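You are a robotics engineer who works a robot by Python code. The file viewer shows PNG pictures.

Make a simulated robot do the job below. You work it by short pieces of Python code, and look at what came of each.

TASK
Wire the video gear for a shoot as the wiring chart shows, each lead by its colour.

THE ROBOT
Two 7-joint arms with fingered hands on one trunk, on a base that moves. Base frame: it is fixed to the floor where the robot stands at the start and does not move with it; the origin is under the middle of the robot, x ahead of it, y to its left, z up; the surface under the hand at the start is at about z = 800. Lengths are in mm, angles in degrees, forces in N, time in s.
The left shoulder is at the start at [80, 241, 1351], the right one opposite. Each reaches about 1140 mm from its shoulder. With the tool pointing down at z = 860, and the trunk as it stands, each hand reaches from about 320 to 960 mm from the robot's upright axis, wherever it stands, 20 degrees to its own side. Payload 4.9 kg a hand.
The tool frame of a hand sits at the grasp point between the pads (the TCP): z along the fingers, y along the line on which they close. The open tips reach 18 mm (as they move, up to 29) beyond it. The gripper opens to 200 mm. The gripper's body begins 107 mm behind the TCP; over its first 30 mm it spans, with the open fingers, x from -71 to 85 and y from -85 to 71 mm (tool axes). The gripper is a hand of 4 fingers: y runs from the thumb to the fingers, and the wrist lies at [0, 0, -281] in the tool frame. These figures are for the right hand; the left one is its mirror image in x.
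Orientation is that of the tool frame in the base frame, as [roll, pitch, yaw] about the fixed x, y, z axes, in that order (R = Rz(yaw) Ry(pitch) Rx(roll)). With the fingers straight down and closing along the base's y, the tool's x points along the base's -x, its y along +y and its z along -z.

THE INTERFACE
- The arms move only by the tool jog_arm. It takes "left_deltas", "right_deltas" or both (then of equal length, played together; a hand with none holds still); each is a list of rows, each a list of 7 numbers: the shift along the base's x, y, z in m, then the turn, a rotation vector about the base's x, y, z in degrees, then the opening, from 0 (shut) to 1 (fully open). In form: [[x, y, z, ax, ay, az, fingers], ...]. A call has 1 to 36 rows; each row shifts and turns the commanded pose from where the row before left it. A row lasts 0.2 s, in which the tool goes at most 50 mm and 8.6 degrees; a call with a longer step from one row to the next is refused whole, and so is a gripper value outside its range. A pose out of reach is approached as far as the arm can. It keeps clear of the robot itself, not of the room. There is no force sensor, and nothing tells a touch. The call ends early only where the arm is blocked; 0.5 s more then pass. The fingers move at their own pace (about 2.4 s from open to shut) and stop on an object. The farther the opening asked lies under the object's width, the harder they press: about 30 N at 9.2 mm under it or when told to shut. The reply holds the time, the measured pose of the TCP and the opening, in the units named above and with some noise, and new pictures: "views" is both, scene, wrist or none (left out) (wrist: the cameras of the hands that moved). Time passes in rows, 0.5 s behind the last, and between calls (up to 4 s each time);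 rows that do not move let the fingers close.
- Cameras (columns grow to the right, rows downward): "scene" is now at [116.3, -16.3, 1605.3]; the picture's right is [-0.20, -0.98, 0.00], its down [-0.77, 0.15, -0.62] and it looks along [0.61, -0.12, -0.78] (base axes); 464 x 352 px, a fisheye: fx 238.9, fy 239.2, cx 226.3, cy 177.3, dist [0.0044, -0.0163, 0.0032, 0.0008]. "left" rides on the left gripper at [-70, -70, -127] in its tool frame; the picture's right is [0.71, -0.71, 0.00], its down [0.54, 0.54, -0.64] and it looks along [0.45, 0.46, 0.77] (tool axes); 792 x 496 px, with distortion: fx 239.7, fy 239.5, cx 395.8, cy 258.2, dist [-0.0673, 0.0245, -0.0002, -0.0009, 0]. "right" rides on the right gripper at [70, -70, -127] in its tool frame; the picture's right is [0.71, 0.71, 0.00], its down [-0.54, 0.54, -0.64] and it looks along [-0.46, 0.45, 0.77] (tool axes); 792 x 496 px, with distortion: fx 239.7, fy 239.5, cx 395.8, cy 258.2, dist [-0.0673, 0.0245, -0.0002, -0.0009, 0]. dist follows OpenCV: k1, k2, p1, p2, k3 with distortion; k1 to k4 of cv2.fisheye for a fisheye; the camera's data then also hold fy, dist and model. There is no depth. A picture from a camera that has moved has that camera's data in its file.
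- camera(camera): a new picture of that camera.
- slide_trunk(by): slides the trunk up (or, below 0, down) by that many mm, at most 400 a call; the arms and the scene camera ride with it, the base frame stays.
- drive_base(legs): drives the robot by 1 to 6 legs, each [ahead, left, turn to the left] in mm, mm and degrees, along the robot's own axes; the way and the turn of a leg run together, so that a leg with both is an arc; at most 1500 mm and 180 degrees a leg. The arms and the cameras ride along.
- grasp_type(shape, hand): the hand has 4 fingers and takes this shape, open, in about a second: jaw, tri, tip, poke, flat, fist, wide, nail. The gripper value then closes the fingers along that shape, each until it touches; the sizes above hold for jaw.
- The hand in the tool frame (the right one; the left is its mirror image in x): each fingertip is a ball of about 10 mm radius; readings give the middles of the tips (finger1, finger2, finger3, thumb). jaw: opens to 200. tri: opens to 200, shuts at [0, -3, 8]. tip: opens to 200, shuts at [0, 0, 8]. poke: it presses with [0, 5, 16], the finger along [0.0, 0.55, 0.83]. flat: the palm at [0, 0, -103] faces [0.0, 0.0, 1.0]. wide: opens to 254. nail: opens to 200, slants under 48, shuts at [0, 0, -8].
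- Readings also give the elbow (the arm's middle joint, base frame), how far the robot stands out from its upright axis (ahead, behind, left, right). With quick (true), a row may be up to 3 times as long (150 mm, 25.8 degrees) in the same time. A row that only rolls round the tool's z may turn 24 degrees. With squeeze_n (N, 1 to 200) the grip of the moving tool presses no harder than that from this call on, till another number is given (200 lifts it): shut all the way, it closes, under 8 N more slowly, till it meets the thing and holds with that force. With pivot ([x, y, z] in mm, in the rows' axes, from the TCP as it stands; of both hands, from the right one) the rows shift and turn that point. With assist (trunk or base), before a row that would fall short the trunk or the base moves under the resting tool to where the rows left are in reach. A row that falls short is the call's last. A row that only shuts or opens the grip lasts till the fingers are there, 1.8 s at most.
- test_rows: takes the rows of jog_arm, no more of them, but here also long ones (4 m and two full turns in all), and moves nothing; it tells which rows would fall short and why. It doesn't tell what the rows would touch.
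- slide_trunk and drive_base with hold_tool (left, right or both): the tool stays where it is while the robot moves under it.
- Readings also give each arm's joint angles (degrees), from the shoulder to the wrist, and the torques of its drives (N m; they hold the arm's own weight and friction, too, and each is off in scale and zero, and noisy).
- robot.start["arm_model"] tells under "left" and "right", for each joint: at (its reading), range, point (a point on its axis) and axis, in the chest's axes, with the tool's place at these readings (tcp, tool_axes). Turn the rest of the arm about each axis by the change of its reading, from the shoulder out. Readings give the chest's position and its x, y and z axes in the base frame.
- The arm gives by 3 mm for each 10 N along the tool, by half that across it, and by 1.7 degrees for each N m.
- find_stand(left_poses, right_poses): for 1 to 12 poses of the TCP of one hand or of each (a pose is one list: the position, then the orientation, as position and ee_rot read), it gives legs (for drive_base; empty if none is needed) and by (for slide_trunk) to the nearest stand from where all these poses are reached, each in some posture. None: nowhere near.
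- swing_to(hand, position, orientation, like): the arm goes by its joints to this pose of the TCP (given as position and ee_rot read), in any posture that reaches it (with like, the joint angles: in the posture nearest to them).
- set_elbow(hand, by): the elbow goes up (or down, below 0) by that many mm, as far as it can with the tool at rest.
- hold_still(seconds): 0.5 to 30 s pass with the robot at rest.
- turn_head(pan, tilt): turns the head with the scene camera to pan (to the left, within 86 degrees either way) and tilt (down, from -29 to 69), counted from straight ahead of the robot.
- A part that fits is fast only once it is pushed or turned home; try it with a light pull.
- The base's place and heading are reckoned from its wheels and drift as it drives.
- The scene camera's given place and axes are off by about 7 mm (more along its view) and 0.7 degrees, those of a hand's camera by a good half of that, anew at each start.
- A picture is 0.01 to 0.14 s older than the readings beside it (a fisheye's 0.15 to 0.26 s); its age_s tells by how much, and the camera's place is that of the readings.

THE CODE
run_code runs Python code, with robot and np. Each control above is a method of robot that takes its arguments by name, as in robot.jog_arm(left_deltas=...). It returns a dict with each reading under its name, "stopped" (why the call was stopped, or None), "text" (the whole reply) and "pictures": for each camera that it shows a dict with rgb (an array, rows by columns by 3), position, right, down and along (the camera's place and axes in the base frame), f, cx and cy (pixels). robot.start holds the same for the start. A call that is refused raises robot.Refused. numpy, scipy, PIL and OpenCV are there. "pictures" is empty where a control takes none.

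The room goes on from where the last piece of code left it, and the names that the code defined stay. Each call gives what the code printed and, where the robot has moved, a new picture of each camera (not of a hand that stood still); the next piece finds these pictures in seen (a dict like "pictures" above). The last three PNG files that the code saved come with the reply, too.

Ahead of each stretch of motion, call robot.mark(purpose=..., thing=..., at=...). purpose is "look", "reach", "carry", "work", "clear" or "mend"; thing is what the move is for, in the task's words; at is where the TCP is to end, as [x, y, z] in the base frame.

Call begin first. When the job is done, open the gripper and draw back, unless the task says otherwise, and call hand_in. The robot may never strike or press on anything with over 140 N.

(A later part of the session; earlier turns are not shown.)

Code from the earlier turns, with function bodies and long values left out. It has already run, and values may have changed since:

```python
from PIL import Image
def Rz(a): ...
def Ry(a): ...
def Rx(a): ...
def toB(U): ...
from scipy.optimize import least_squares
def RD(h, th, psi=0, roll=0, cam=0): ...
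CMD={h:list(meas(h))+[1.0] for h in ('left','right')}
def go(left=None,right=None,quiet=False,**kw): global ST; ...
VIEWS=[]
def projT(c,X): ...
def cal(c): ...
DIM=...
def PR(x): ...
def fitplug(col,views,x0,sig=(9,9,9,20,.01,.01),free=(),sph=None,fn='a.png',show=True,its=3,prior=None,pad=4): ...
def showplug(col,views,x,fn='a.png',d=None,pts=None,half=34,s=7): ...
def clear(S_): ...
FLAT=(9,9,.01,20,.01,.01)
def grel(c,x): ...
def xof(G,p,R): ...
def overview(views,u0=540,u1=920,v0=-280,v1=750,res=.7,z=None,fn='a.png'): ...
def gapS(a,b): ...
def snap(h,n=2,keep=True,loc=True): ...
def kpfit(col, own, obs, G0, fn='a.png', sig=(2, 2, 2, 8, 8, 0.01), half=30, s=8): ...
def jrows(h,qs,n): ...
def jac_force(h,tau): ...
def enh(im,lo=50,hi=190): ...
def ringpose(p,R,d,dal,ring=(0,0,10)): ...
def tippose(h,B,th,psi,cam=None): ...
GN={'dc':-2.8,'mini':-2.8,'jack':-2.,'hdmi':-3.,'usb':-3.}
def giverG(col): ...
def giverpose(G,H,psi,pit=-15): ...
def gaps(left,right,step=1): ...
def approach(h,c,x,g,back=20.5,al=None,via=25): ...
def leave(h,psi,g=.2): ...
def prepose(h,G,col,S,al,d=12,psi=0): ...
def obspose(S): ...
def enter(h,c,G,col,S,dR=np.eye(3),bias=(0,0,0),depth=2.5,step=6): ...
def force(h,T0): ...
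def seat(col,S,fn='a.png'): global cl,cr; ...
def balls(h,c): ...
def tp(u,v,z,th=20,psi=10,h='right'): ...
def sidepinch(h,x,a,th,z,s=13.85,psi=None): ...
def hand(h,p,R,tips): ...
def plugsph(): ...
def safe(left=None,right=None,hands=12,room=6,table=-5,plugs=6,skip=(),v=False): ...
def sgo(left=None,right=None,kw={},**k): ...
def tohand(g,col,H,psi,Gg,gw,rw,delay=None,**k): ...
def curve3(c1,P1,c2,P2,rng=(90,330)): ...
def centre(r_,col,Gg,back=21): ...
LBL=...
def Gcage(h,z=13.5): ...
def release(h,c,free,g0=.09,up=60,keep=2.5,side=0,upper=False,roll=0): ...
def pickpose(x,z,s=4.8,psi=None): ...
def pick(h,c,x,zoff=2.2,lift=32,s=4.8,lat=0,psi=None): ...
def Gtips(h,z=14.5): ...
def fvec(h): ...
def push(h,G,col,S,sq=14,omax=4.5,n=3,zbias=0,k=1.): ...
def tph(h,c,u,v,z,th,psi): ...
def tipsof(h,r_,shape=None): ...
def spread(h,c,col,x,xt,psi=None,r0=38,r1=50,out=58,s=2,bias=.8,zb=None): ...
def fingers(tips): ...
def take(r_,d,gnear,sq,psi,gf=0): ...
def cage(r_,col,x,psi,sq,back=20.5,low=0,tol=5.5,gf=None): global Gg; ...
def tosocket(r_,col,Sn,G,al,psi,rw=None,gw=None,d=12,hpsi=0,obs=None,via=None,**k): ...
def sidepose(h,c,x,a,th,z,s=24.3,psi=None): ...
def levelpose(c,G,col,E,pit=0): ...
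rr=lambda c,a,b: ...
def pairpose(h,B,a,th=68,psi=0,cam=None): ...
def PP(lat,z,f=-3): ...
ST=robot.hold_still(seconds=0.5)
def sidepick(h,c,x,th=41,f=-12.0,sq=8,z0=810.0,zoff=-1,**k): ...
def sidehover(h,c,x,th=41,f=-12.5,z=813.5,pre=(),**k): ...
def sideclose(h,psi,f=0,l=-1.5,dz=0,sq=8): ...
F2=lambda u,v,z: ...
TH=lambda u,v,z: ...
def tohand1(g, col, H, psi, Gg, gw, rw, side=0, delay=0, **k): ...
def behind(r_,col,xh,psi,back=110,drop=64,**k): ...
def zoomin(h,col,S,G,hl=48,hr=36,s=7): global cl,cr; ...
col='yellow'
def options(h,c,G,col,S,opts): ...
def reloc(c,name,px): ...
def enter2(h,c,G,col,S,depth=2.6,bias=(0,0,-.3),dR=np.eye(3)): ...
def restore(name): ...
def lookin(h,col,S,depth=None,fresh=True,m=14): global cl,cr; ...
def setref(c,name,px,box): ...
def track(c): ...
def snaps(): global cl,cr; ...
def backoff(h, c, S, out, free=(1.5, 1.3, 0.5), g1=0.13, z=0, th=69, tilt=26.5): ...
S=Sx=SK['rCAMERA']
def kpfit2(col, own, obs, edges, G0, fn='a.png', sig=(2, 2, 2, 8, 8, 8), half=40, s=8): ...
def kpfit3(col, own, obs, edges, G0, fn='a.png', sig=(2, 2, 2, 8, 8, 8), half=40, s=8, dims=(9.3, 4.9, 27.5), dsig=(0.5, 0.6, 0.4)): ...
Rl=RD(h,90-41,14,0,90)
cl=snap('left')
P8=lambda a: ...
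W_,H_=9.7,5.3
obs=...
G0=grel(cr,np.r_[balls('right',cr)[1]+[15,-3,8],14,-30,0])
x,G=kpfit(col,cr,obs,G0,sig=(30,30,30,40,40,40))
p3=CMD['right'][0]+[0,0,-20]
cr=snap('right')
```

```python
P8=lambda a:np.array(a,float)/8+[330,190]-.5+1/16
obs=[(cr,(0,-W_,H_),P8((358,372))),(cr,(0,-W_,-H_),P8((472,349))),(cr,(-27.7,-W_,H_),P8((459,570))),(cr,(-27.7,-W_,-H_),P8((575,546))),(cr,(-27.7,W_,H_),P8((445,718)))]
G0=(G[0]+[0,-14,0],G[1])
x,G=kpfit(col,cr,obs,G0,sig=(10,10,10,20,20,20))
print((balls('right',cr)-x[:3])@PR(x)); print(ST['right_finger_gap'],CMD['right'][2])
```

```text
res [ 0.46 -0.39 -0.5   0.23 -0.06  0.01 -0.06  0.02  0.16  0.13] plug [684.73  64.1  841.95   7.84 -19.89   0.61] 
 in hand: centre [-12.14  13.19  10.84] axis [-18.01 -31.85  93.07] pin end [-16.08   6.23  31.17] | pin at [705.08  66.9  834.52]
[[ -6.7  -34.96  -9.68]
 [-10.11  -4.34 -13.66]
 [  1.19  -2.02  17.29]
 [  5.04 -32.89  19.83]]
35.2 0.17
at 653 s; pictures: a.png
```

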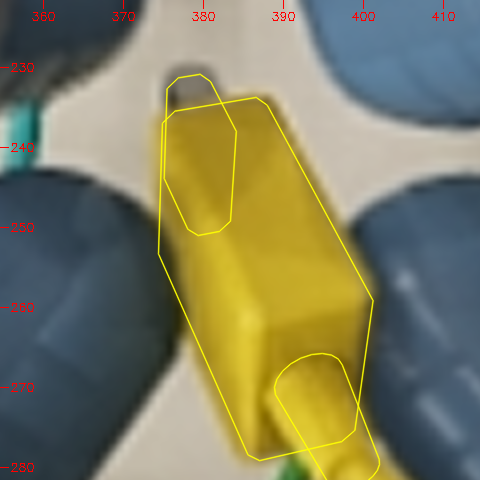

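```python
o=robot.camera(camera='right');print([k for k in o]);print(o['text'][:900])
pf,Rf=None,None
Rp=G[1]
for yaw in (0,):
    Rh=Rz(yaw)@Rp.T  # hand attitude that makes the plug level
    ph=S+[-13.85,0,0]-Rh@G[0]
    t=np.array(ST['right_fingertips']);r_=np.hypot(t[:,0],t[:,1])
    Hs=hand('right',ph,Rh,tipsof('right',r_))
    print('tilt',np.degrees(np.arcsin(-Rh[2,2])),'heading',np.degrees(np.arctan2(Rh[1,2],Rh[0,2])),ph,clear(Hs),gapS(Hs,plugsph()))
```

```text
['stopped', 'text', 'taken', 'pictures']
taken
tilt 21.000088424772407 heading 4.517866287530323 [882.1   70.52 844.63] {'table': (np.float64(0.3240896527491941), 30), 'wall': (np.float64(621.5623088513817), 48), 'back': (np.float64(93.00155836585907), 54), 'hmic': (np.float64(528.8209595672794), 48), 'mixer': (np.float64(393.387720507462), 48), 'gmic': (np.float64(312.33795592768604), 48), 'cam': (np.float64(152.13130612924914), 48), 'hub': (np.float64(27.87636780741292), 41), 'rec': (np.float64(-3.3984416341409087), 54), 'drive': (np.float64(51.91211104476941), 63), 'mon': (np.float64(127.0090919842763), 66), 'mic1': (np.float64(545.8677918271185), 48), 'mic2': (np.float64(329.6308764031846), 48), 'cambody': (np.float64(179.02534923398855), 48), 'lens': (np.float64(198.2381886466472), 48), 'screen': (np.float64(139.32200194642516), 66), 'cab': (np.float64(237.16720787612286), 80), 'kettle': (np.float64(332.28088979826657), 80)} (np.float64(-13.0), 64, 20)
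at 653 s; pictures: none, as the robot has not moved
```

```python
pin_=np.mean(balls('right',cr)[1:3],0);pin_h=cr['tcp'][1].T@(pin_-cr['tcp'][0])
for dep in (0,4):
  for rr in (r_,np.array([14,23,21.6,14])):
    for yaw in (0,-6,-12):
        Rh=Rp.T;ph=S+[-13.85-8+dep,0,0]-Rh@G[0];c_=ph+Rh@pin_h;Rh=Rz(yaw)@Rh;ph=c_-Rh@pin_h
        Hs=hand('right',ph,Rh,tipsof('right',rr));g_=gapS(Hs,plugsph());C_=clear(Hs)
        print(dep,rr[0].round(),yaw,'table %.1f rec %.1f'%(C_['table'][0],C_['rec'][0]),'plugs',g_,Hs[g_[1]].round(),plugsph()[g_[2]].round())
```

```text
0 22.0 0 table 0.3 rec 4.6 plugs (np.float64(-9.5), 63, 20) [866.  33. 893.  12.] [874.  25. 894.   9.]
0 22.0 -6 table 0.3 rec 7.8 plugs (np.float64(-4.4), 62, 20) [866.  37. 887.  11.] [874.  25. 894.   9.]
0 22.0 -12 table 0.3 rec 8.0 plugs (np.float64(-0.4), 62, 20) [861.  39. 887.  11.] [874.  25. 894.   9.]
0 14.0 0 table 0.4 rec 7.6 plugs (np.float64(-5.7), 64, 20) [862.  34. 893.  12.] [874.  25. 894.   9.]
0 14.0 -6 table 0.4 rec 8.0 plugs (np.float64(-0.5), 63, 20) [861.  39. 887.  12.] [874.  25. 894.   9.]
0 14.0 -12 table 0.4 rec 8.0 plugs (np.float64(4.1), 63, 20) [856.  41. 887.  12.] [874.  25. 894.   9.]
4 22.0 0 table 0.3 rec 0.6 plugs (np.float64(-11.8), 63, 20) [870.  33. 893.  12.] [874.  25. 894.   9.]
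4 22.0 -6 table 0.3 rec 3.8 plugs (np.float64(-7.4), 63, 20) [865.  34. 893.  12.] [874.  25. 894.   9.]
4 22.0 -12 table 0.3 rec 4.0 plugs (np.float64(-2.7), 62, 20) [865.  39. 887.  11.] [874.  25. 894.   9.]
4 14.0 0 table 0.4 rec 3.6 plugs (np.float64(-8.7), 64, 20) [866.  34. 893.  12.] [874.  25. 894.   9.]
4 14.0 -6 table 0.4 rec 4.0 plugs (np.float64(-3.4), 64, 20) [860.  36. 893.  12.] [874.  25. 894.   9.]
4 14.0 -12 table 0.4 rec 4.0 plugs (np.float64(1.4), 63, 20) [860.  41. 887.  12.] [874.  25. 894.   9.]
at 653 s; pictures: none, as the robot has not moved
```

```python
Rh=Rz(-12.5)@Rp.T
pe=S+[-12,0,0]-Rh@(G[0]+G[1][:,0]*(13.85+8))
print(pe,xof(G,pe,Rh))
robot.mark(purpose='carry',thing='yellow lead to '+LBL['rCAMERA'],at=toB(pe).tolist())
w=[(CMD['right'][0]+[4,2,14],Rl,.145,6),((735,75,905),RD('right',58,4,0,90),None,22,5),((800,86,905),RD('right',65,-5,0,90),None,26,5),(pe+[-22,1,18],Ry(1)@Rh,None,20,5),(pe,Rh,None,10,2)]
sgo(right=w,table=-3,room=2,plugs=-2,kw=dict(squeeze_n=6))
C=snaps();print(np.array(ST['right_fingertips']),ST['right_finger_gap'])
Image.fromarray(cr['rgb'][170:310,320:460]).resize((1120,1120),Image.LANCZOS).save('b.png')
Image.fromarray(cl['rgb'][0:140,652:792]).resize((1120,1120),Image.LANCZOS).save('a.png')
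```

```text
[858.8   77.44 844.63] [870.69  93.79 839.16 -12.5   -0.     0.  ]
{'r:table': (-0.1, 15, 30), 'r:rec': (19.1, 15, 36), 'r:plugs': (11.1, 15, 61), 'b:hands': (10.4, 10, 36, 77)} 16 rows
Traceback (most recent call last):
  File "code382", line 6, in <module>
    sgo(right=w,table=-3,room=2,plugs=-2,kw=dict(squeeze_n=6))
    ~~~^^^^^^^^^^^^^^^^^^^^^^^^^^^^^^^^^^^^^^^^^^^^^^^^^^^^^^^
  File "code151", line 35, in sgo
    safe(left,right,**k);return go(left=left,right=right,**kw)
    ~~~~^^^^^^^^^^^^^^^^
  File "code151", line 33, in safe
    if bad: raise RuntimeError(str(bad))
            ^^^^^^^^^^^^^^^^^^^^^^^^^^^^
RuntimeError: {('b', 'hands'): (10.4, 10, 36, 77)}
at 653 s; pictures: scene
```

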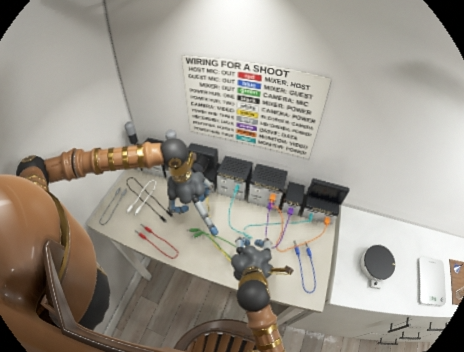

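```python
w=[(CMD['right'][0]+[4,2,14],Rl,.145,6),((735,68,900),RD('right',58,7,0,90),None,22,5),((800,76,897),RD('right',65,-1,0,90),None,26,5),(pe+[-22,0,18],Rz(2)@Ry(1)@Rh,None,20,5),(pe,Rh,None,10,2)]
sgo(right=w,table=-3,room=2,plugs=-2,kw=dict(squeeze_n=6))
C=snaps();print(np.array(ST['right_fingertips']),ST['right_finger_gap'])
Image.fromarray(cr['rgb'][170:310,320:460]).resize((1120,1120),Image.LANCZOS).save('b.png')
Image.fromarray(cl['rgb'][0:140,652:792]).resize((1120,1120),Image.LANCZOS).save('a.png')
```

```text
{'r:table': (-0.1, 15, 30), 'r:rec': (19.1, 15, 36), 'r:plugs': (11.1, 15, 61)} 16 rows
right pos [861.8   77.93 843.4 ] err [ 3.    0.49 -1.23] rot [ 0.04 -0.18 -0.1 ] gap 30.0 q [ -9.7   5.6 -45.2  97.  -58.9 -69.7 -68.7] el [ 360.84 -226.32  909.9 ]
left off [-1.87 -0.06  0.9 ] [ 0.26 -0.16 -0.17] 1 sockets
right off [ 2.15  1.42 -1.05] [-0.   -0.13 -0.08] 2 sockets
shift [-1.98  2.29] off [-1.63 -0.55  0.58]
[[ 24.3   0.3   7.9]
 [ -0.1  25.3   7.7]
 [-23.6   0.8   8.6]
 [ -0.3 -23.5   8.4]] 30.0
at 657 s; pictures: scene, right, b.png, a.png
```

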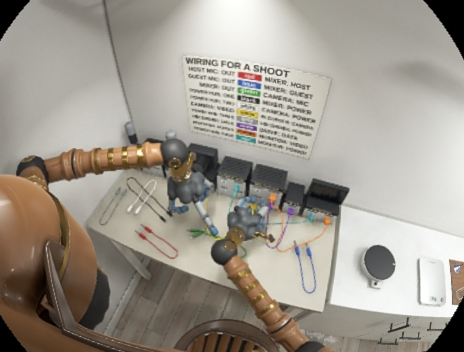

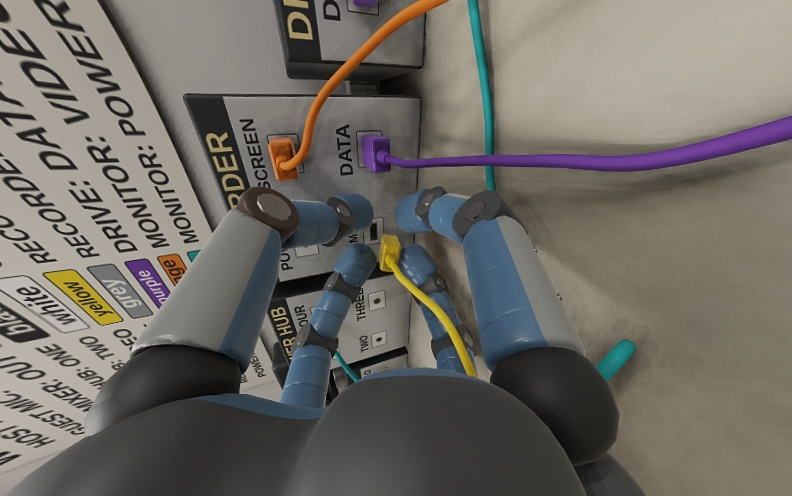

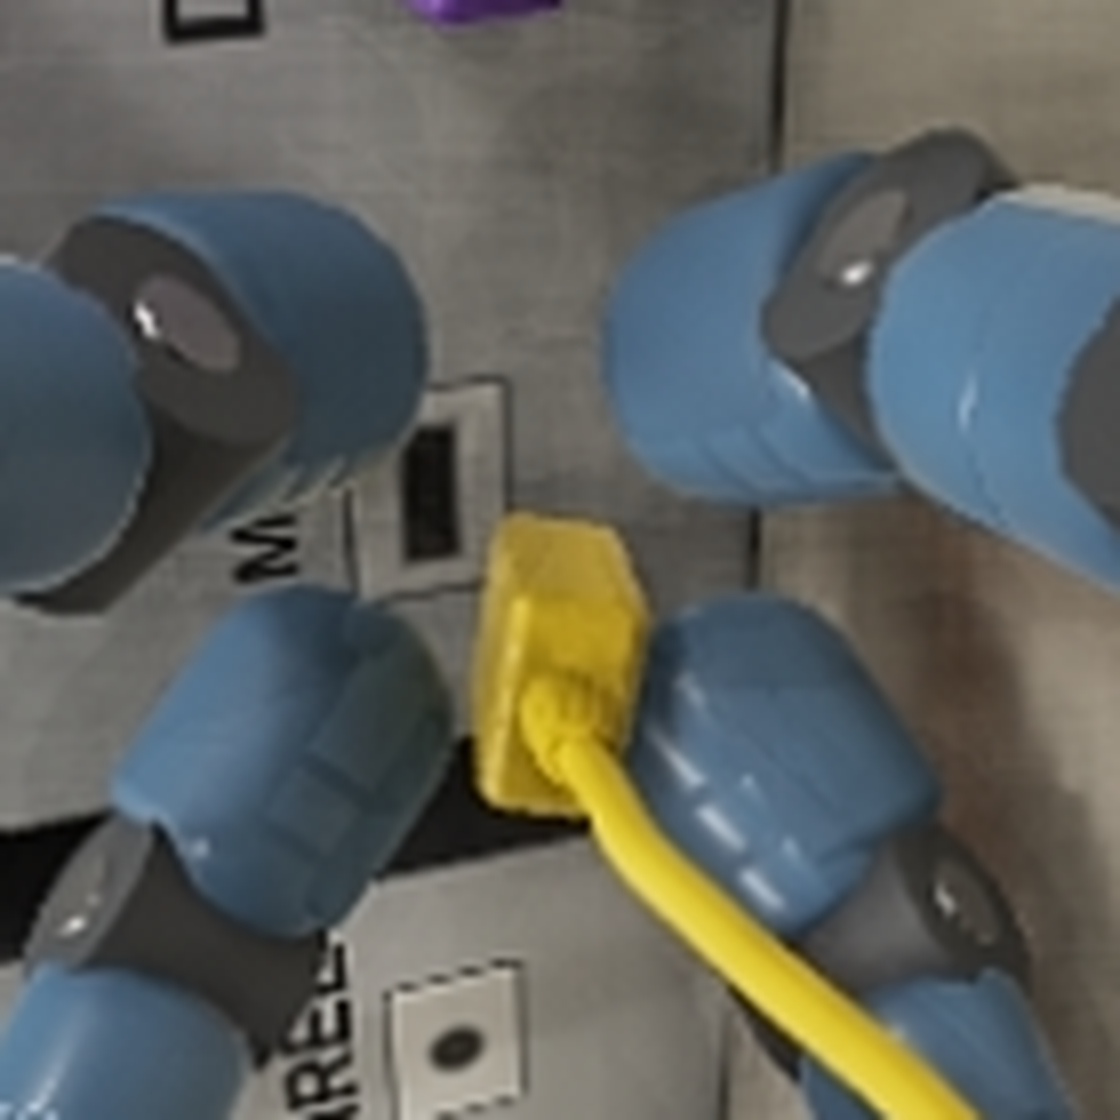

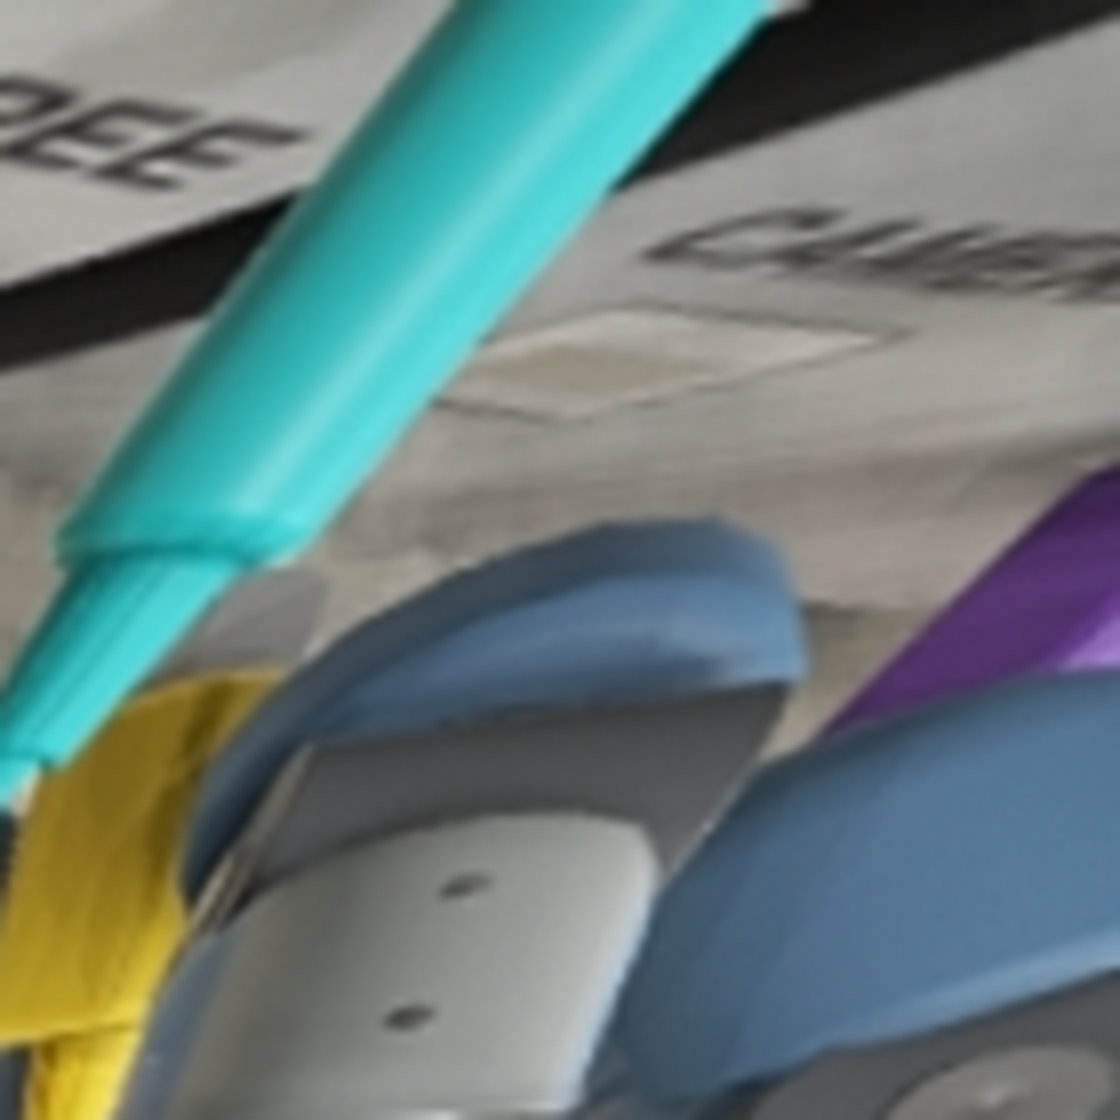

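```python
cs=snap('scene',loc=False)
Image.fromarray(cs['rgb'][170:290,200:350]).resize((1200,960),Image.LANCZOS).save('c.png')
Image.fromarray(cl['rgb']).resize((1584,992),Image.LANCZOS).save('b.png')
P8=lambda a:np.array(a,float)/8+[320,170]-.5+1/16
L8=lambda a:np.array(a,float)/8+[652,0]-.5+1/16
obs=[(cr,(0,-1,1),P8((503,512)),.6),(cr,(0,-1,-1),P8((615,520)),.6),(cr,(-1,-1,1),P8((518,596)),.6),(cr,(-1,-1,-1),P8((652,612)),.8),(cr,(-1,1,1),P8((480,808)),.7),(cr,(-1,1,-1),P8((605,820)),1),(cr,(-38.7,0,0),P8((575,765)),1.2)]
G0=grel(cr,np.r_[872,97,838,5,-8,0])
x,G=kpfit3(col,cr,obs,[],G0,sig=(6,6,6,20,20,20))
print((balls('right',cr)-x[:3])@PR(x))
showplug(col,[cr,cl],x,half=50,s=7);
```

```text
res [-0.  -0.9 -0.1  0.8  0.   0.  -0.7  0.3  0.6 -0.2  0.3  0.2 -0.  -0.2] dims [ 9.61  5.47 27.49] 
plug [870.54  90.36 837.38  11.61 -15.14  13.91] pin-socket [-12.82   5.54  -7.48] +- [3.89 2.3  1.4 ]
[[-12.61 -29.71  -8.96]
 [ -1.65   2.68 -16.14]
 [  2.26   7.54  17.24]
 [ -8.63 -23.49  24.46]]
at 657 s; pictures: c.png, b.png, a.png
```

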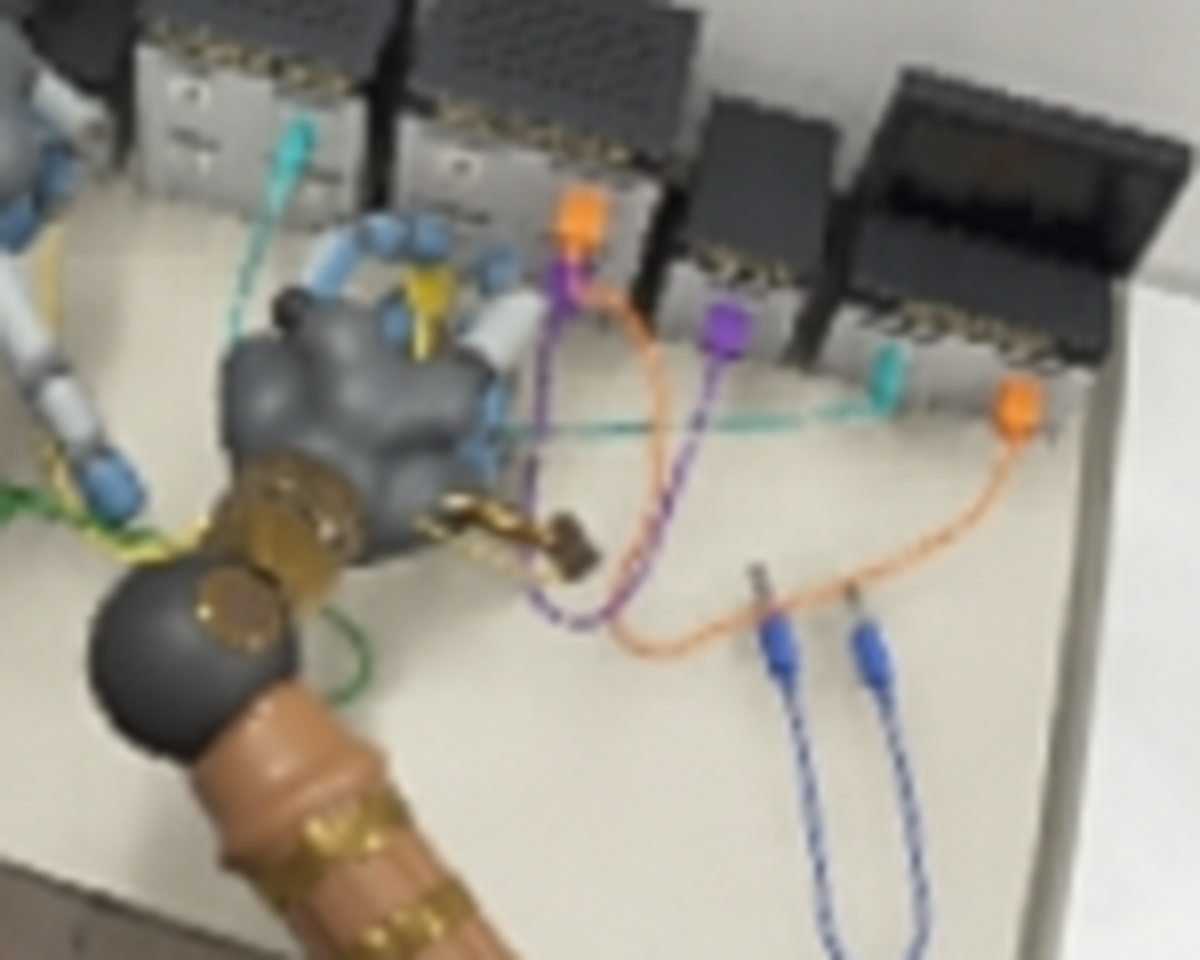

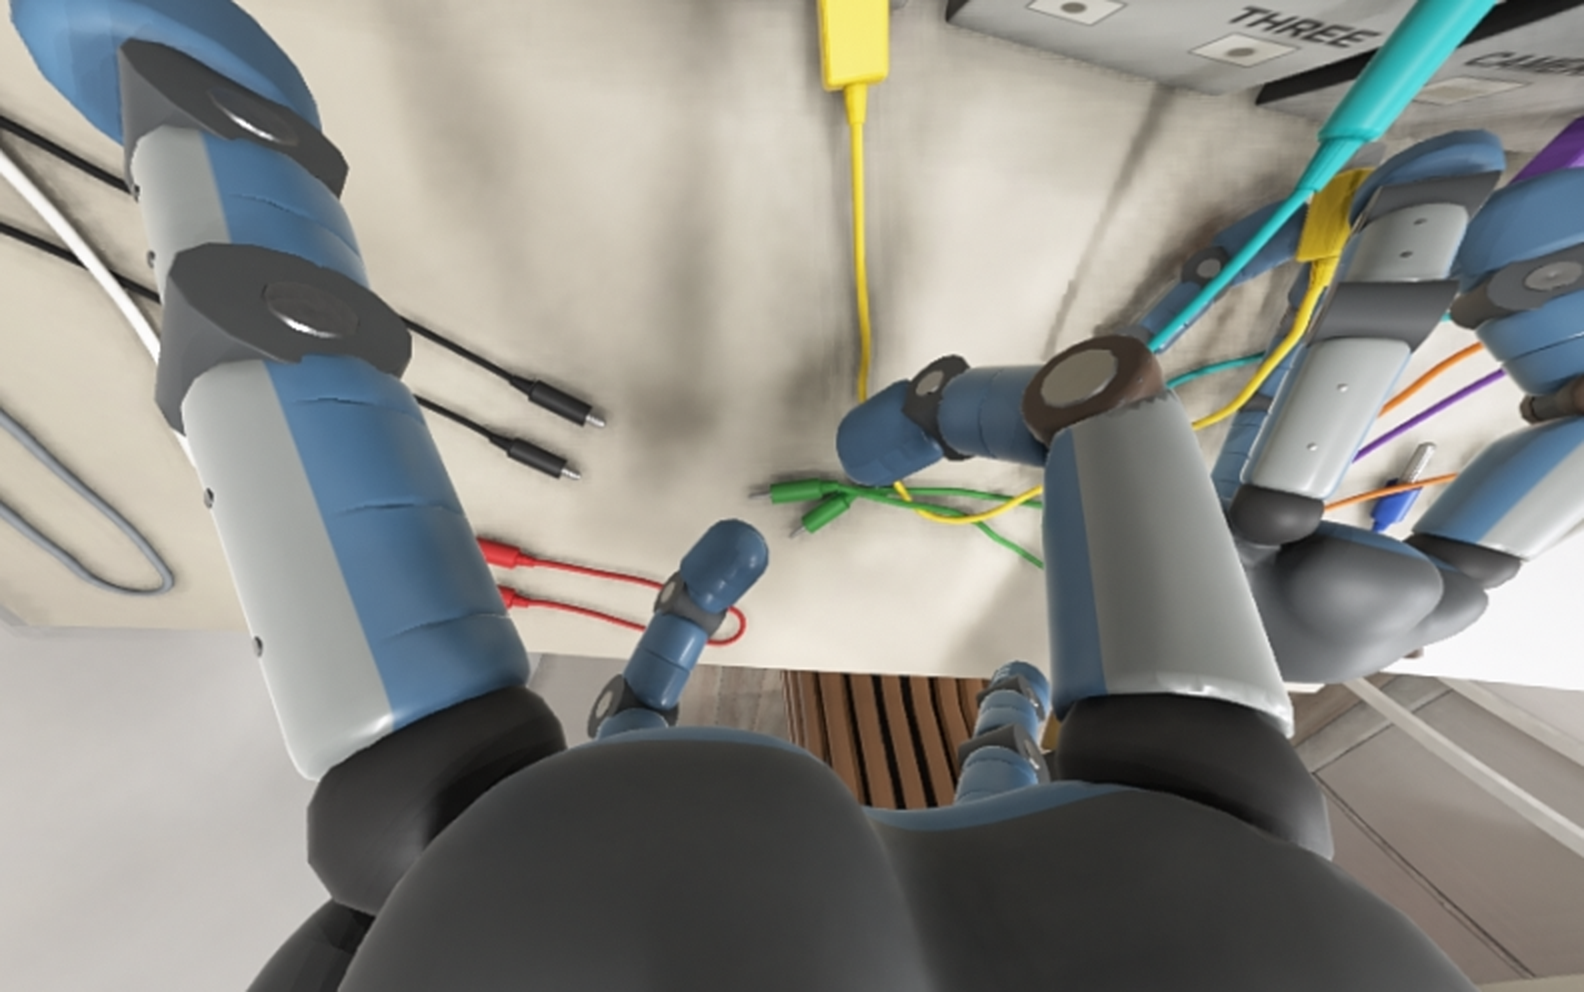

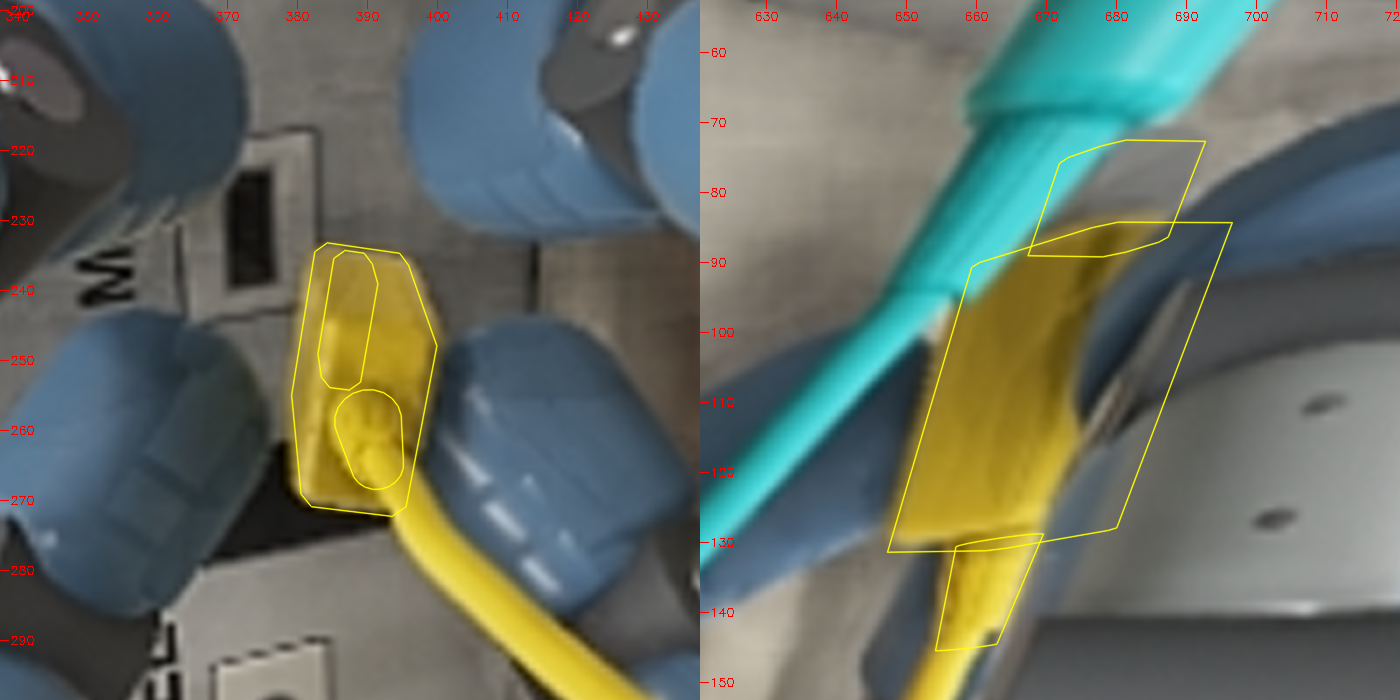

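```python
vs=[v_ for v_ in VIEWS[-12:]]
for i,v_ in enumerate(vs): print(i,v_['h'],v_['tcp'][0].round())
im=overview([cl,cs]+[v_ for v_ in vs if v_['h']=='right' and v_['tcp'][0][0]<700][-2:],u0=540,u1=920,v0=-120,v1=420,res=.45)
```

```text
0 left [757. 293. 902.]
1 right [880.  78. 845.]
2 left [757. 293. 902.]
3 right [881.  78. 845.]
4 left [757. 293. 902.]
5 right [674.  19. 829.]
6 right [687.  44. 828.]
7 right [684.  45. 868.]
8 left [757. 293. 902.]
9 right [682.  45. 850.]
10 left [757. 293. 902.]
11 right [861.  79. 844.]
at 657 s; pictures: a.png
```

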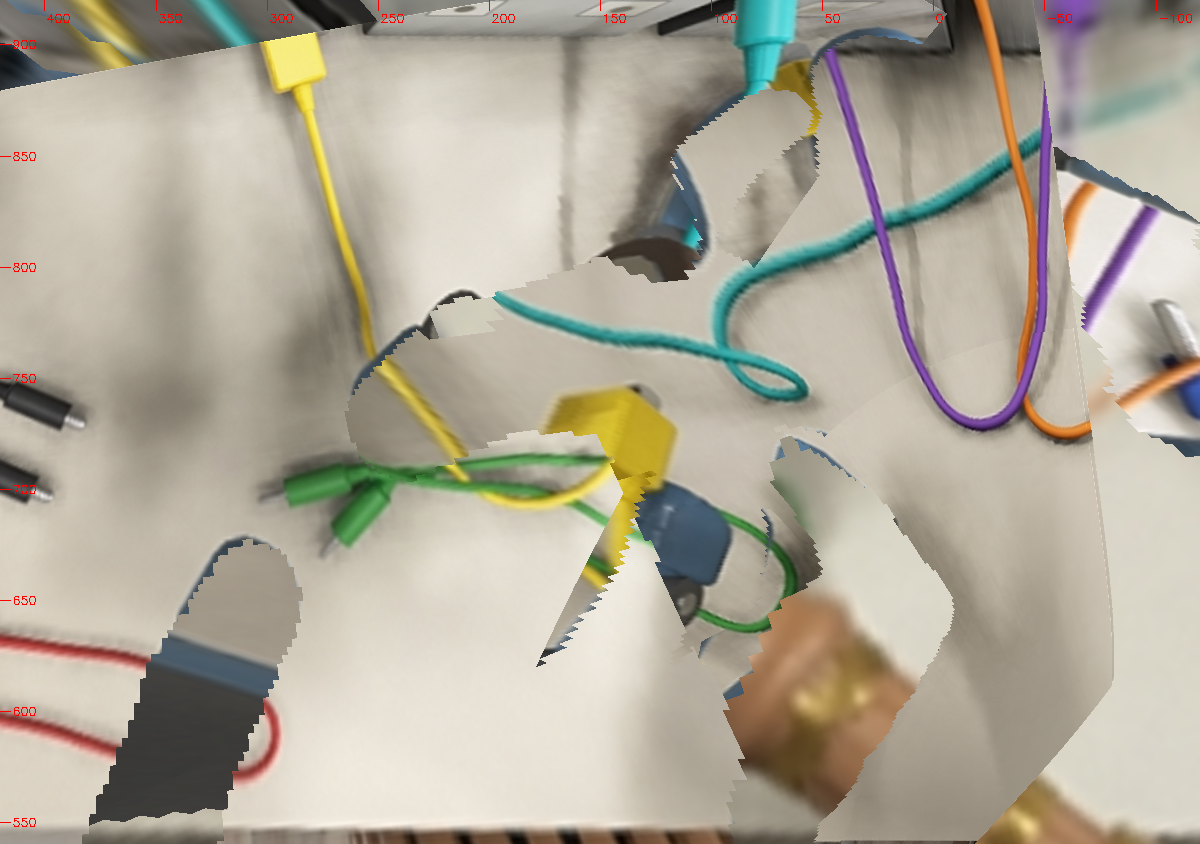

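```python
robot.mark(purpose='mend',thing='yellow plug',at=toB(CMD['right'][0]).tolist())
go(right=[(None,None,0)],squeeze_n=6)
C=snaps();print(np.array(ST['right_fingertips']),ST['right_finger_gap'])
Image.fromarray(cr['rgb'][170:310,320:460]).resize((1120,1120),Image.LANCZOS).save('b.png')
Image.fromarray(cl['rgb'][20:160,612:752]).resize((1120,1120),Image.LANCZOS).save('a.png')
```

```text
right pos [860.48  78.77 843.9 ] err [ 1.68  1.33 -0.73] rot [0.01 0.   0.13] gap 8.4 q [ -9.7   5.5 -45.2  97.1 -58.8 -69.7 -68.9] el [ 360.84 -226.32  909.9 ]
left off [-2.04 -0.09  0.99] [ 0.26 -0.16 -0.17] 1 sockets
right off [ 2.2   1.39 -1.09] [ 0.06 -0.01 -0.03] 3 sockets
shift [-1.97  1.89] off [-1.77 -0.46  0.78]
[[ 10.8   1.8   8.4]
 [  1.3  20.8   8. ]
 [-16.1  -0.8   6.3]
 [  0.3  -9.9   7.8]] 8.4
at 659 s; pictures: scene, right, b.png, a.png
```

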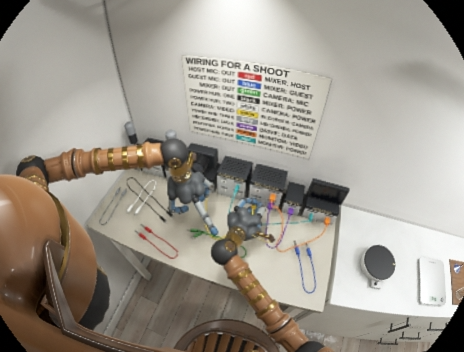

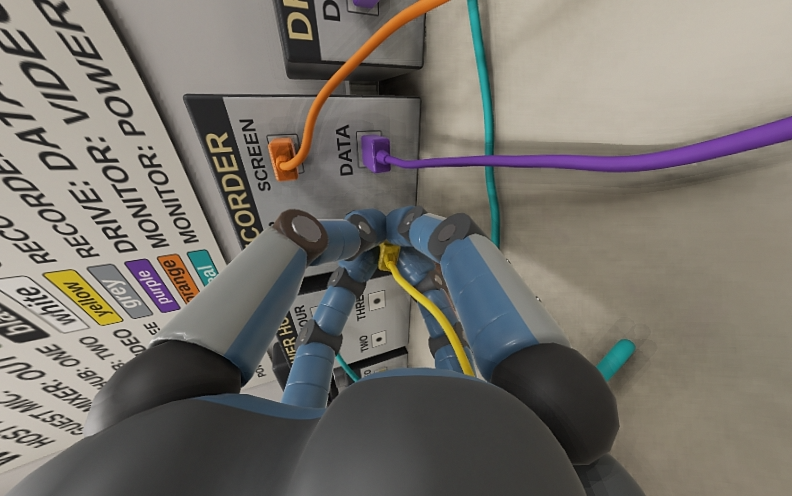

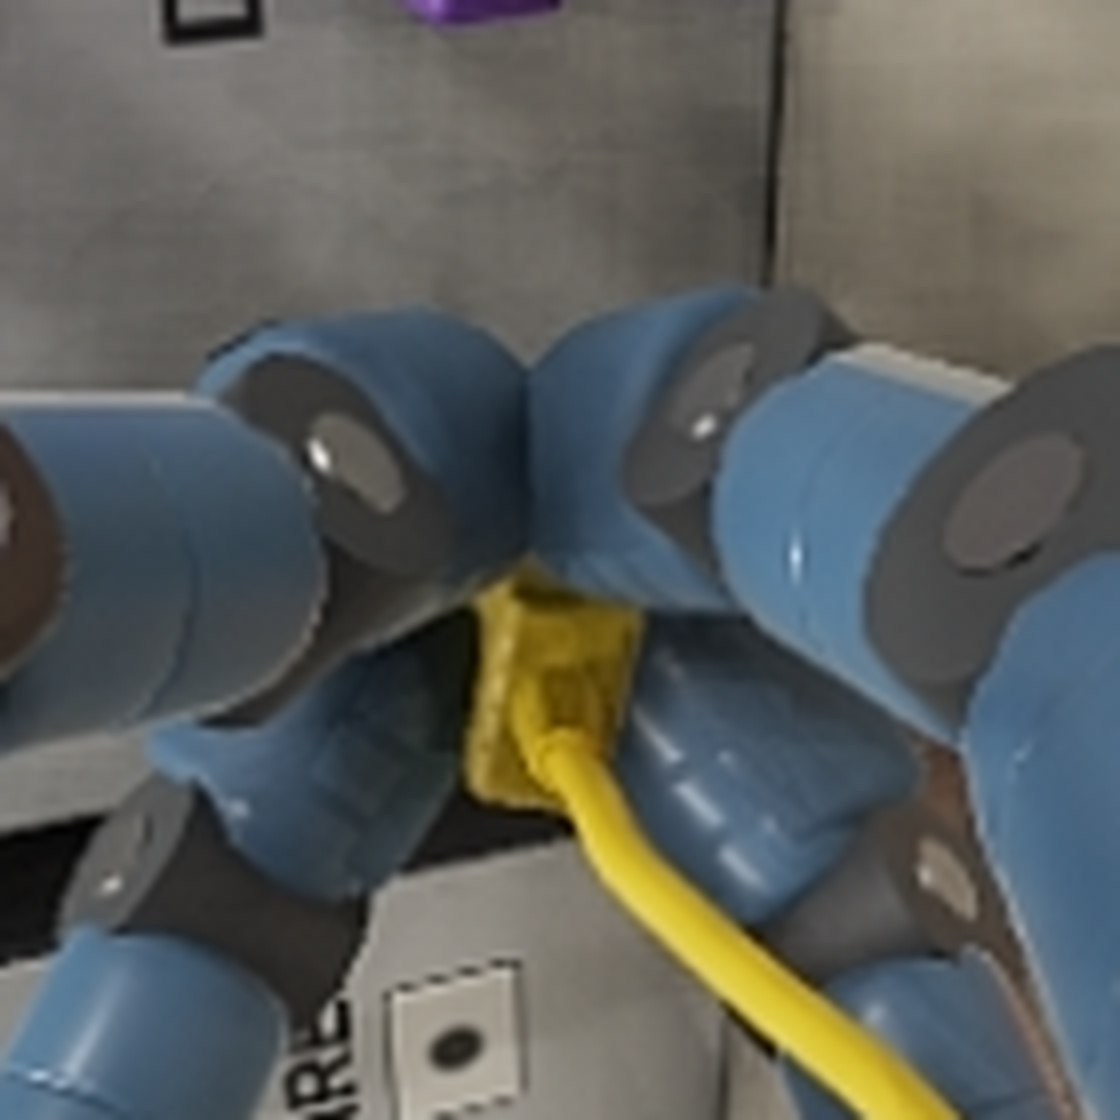

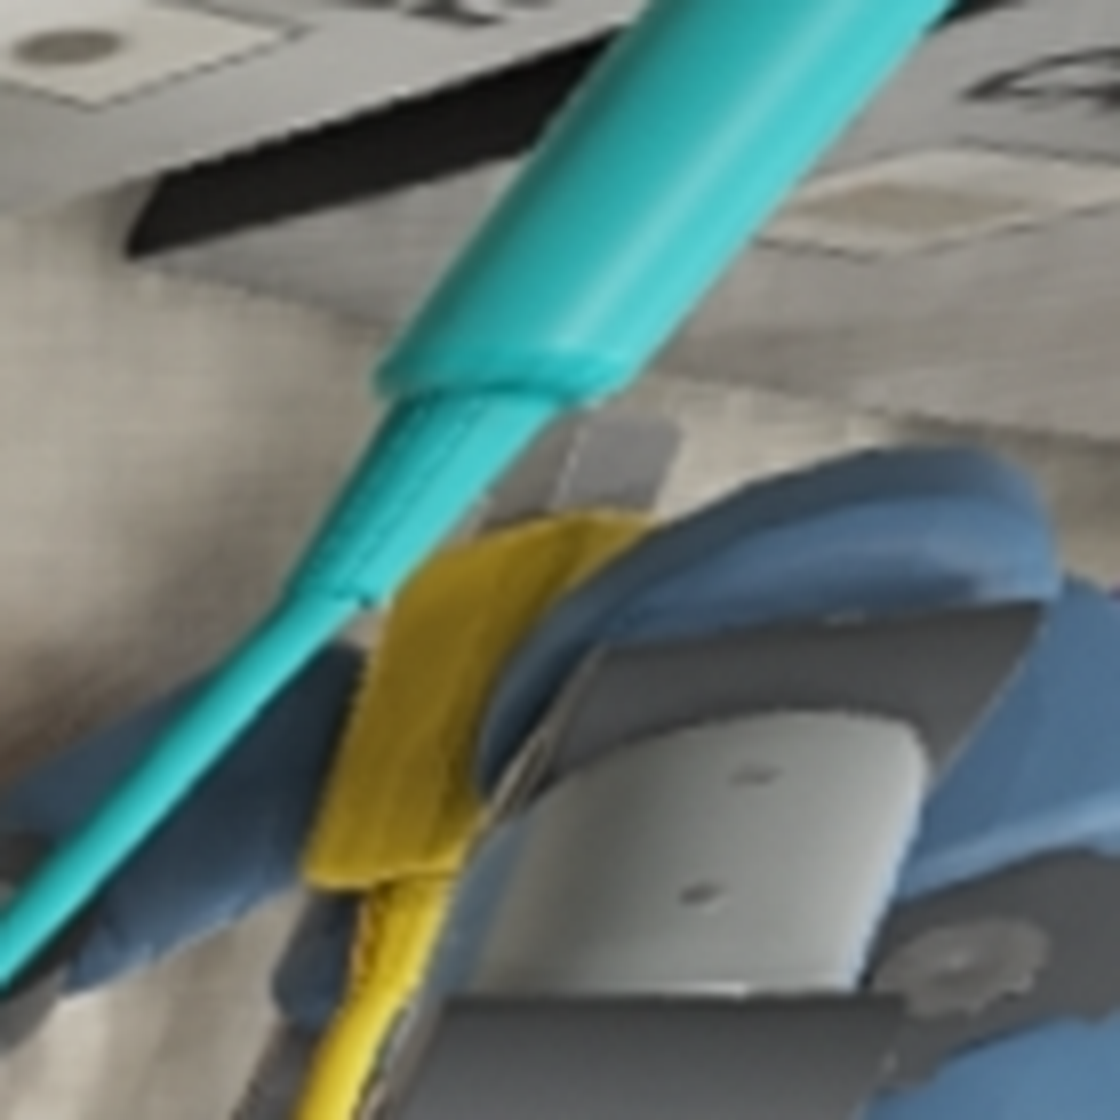

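```python
G=(G[0]+[0.3,-1,0],G[1])
Rl=Rz(24)@Ry(50)@Rx(4)@G[1].T
pl_=np.array([716,50,805.5])-Rl@(G[0]+G[1][:,0]*21.85)-[2,2,0]
print(pl_,'tilt',np.degrees(np.arcsin(-Rl[2,2])),'head',np.degrees(np.arctan2(Rl[1,2],Rl[0,2])),pl_+np.array(ST['right_fingertips'])@Rl.T)
p0=CMD['right'][0]
w=[(p0+[-22,0,16],Rz(2)@Ry(1)@Rh,None,14),((795,72,893),RD('right',62,-1,0,90),None,24,6),((730,52,885),RD('right',45,0,0,90),None,26,6),(pl_+[0,0,25],Rl,None,20,6),(pl_,Rl,None,9)]
safe(right=w,table=-3,room=2,plugs=-2,v=True)
```

```text
[699.64  32.98 834.45] tilt 49.40734150621744 head -6.416963015859862 [[700.57  22.82 825.15]
 [689.84  38.14 815.07]
 [709.11  47.38 832.83]
 [711.54  28.81 834.7 ]]
{'r:table': (0.5, 15, 23)} 16 rows
right [ -11.   -7.  -49.  100.  -58.  -93. -119.    0.] [ -2.   4. -40. 124. -36. -69. -72.   0.]
at 659 s; pictures: scene
```

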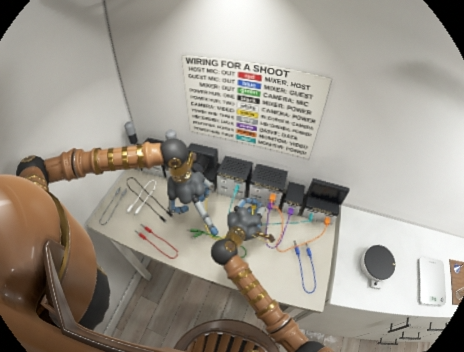

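```python
robot.mark(purpose='mend',thing='yellow plug',at=toB(pl_).tolist())
w2=w+[(pl_+[0,0,2],Rl,.13,5),(pl_+[-3,0,8],Rl,.26,8),(pl_+[-30,6,12],Rl,.3,10)]
sgo(right=w2,table=-3,room=2,plugs=-2)
cr=snap('right')
Image.fromarray(cr['rgb'][100:400,230:560]).resize((1100,1000),Image.LANCZOS).save('b.png')
```

```text
{'r:table': (0.5, 15, 23)} 21 rows
right pos [672.05  40.58 846.4 ] err [ 2.4   1.61 -0.05] rot [-0.23  0.02 -0.1 ] gap 60.6 q [  -7.8   -9.1  -46.9  124.3  -40.7  -92.2 -117.5] el [ 247.36 -239.81  906.1 ]
right off [ 2.26  0.86 -0.65] [-0.2   0.05 -0.08] 1 sockets
at 663 s; pictures: scene, right, b.png
```

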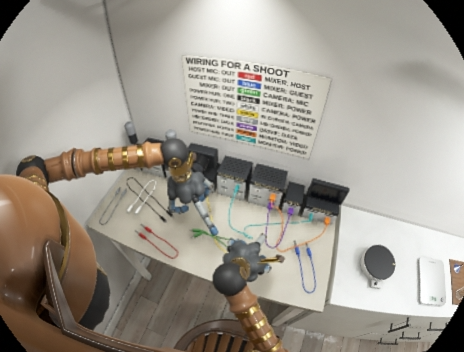

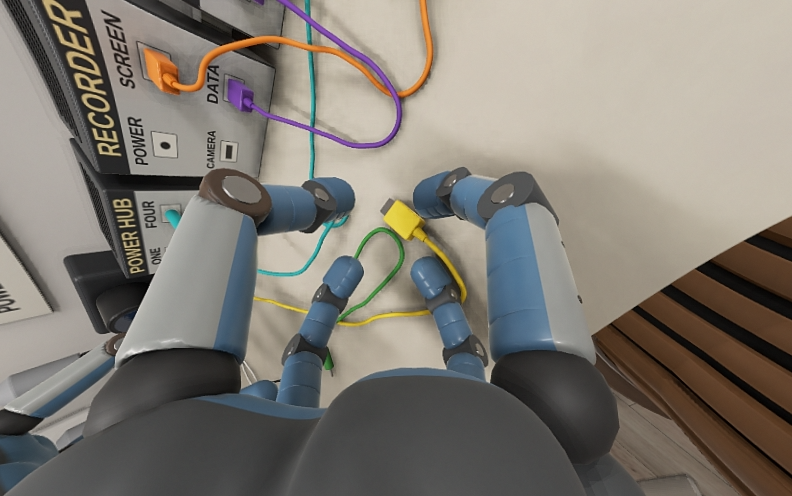

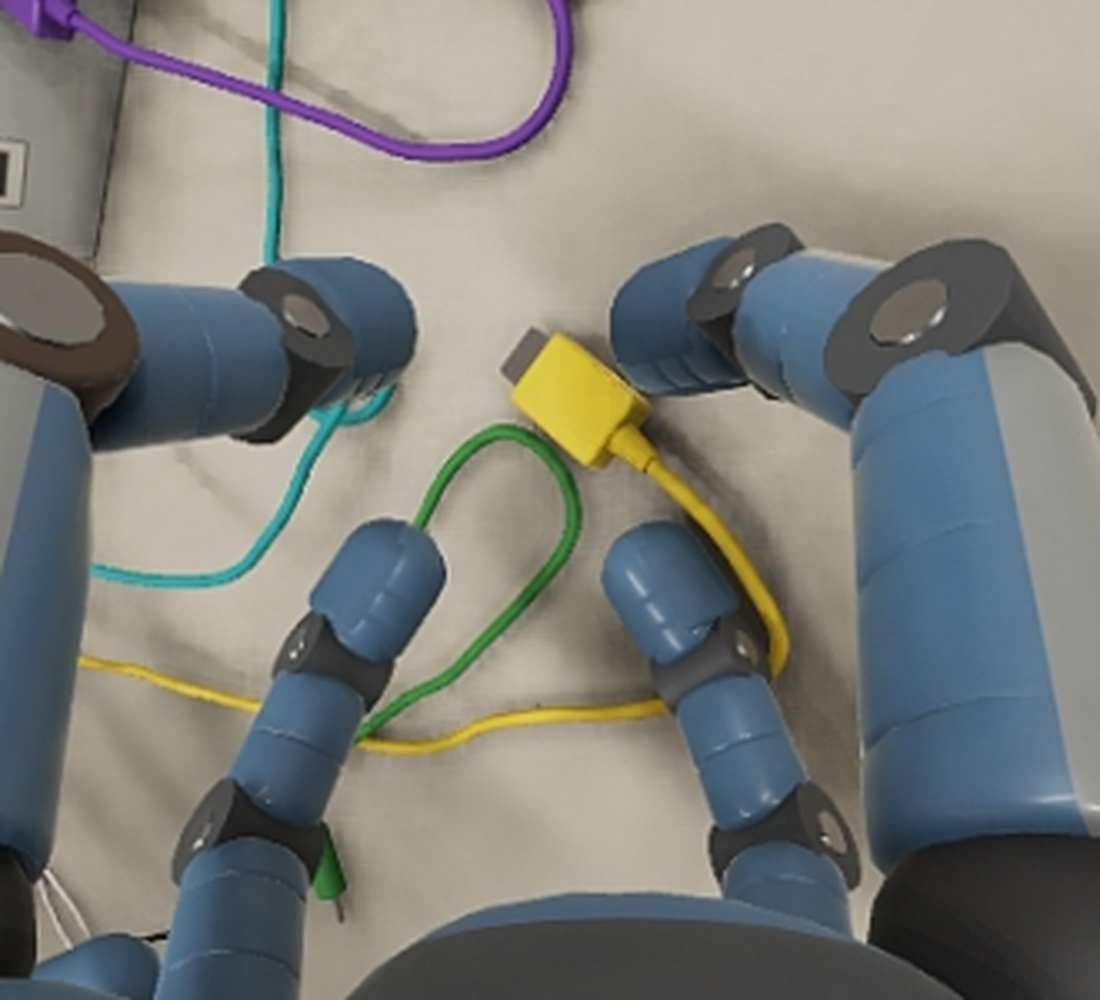

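```python
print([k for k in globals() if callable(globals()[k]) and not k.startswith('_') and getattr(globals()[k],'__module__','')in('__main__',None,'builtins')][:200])
print(FLAT,GN)
def onplane(c,px,z):
    cc=cal(c);return least_squares(lambda y:projT(cc,np.r_[y,z])[0]-px,[700,50]).x
a=onplane(cr,[402,220],807);b=onplane(cr,[388,206],807);print(a,b)
x=fitplug(col,[cr],np.r_[a,807,np.degrees(np.arctan2(*(b-a)[::-1])),0,0],sig=(5,5,1,15,5,8));print(x)
overview([cr],u0=600,u1=780,v0=-40,v1=200,res=.2,fn='b.png');
```

```text
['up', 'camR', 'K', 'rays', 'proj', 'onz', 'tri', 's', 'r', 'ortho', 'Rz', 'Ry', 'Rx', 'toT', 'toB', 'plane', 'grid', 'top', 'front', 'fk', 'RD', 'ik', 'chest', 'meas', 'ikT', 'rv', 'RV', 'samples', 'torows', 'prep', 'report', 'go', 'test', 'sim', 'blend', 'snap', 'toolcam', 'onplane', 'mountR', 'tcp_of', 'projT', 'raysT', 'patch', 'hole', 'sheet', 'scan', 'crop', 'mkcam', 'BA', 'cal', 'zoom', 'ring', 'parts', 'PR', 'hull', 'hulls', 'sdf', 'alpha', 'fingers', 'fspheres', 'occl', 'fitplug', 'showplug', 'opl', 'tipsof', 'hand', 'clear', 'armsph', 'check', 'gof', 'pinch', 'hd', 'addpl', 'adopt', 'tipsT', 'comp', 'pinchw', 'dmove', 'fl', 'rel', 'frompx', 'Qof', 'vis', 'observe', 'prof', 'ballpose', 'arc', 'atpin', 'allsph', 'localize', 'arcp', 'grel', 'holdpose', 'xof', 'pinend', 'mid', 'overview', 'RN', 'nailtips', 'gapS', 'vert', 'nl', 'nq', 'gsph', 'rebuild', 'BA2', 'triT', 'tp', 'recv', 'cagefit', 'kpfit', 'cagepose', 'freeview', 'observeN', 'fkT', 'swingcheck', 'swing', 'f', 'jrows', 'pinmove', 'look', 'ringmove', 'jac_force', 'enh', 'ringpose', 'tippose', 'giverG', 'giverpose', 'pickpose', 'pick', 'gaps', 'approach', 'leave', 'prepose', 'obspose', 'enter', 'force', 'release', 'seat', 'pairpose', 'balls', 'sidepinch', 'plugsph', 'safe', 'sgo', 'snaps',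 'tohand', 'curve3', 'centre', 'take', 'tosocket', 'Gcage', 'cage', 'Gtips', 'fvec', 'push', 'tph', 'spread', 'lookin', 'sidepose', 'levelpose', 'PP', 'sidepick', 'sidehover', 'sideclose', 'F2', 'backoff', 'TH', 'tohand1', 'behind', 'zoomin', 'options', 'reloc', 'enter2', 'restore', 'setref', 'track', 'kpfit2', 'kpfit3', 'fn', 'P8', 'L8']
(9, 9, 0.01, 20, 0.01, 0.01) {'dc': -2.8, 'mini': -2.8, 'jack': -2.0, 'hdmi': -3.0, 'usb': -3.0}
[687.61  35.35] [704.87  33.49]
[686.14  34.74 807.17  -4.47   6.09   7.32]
at 663 s; pictures: a.png, b.png
```

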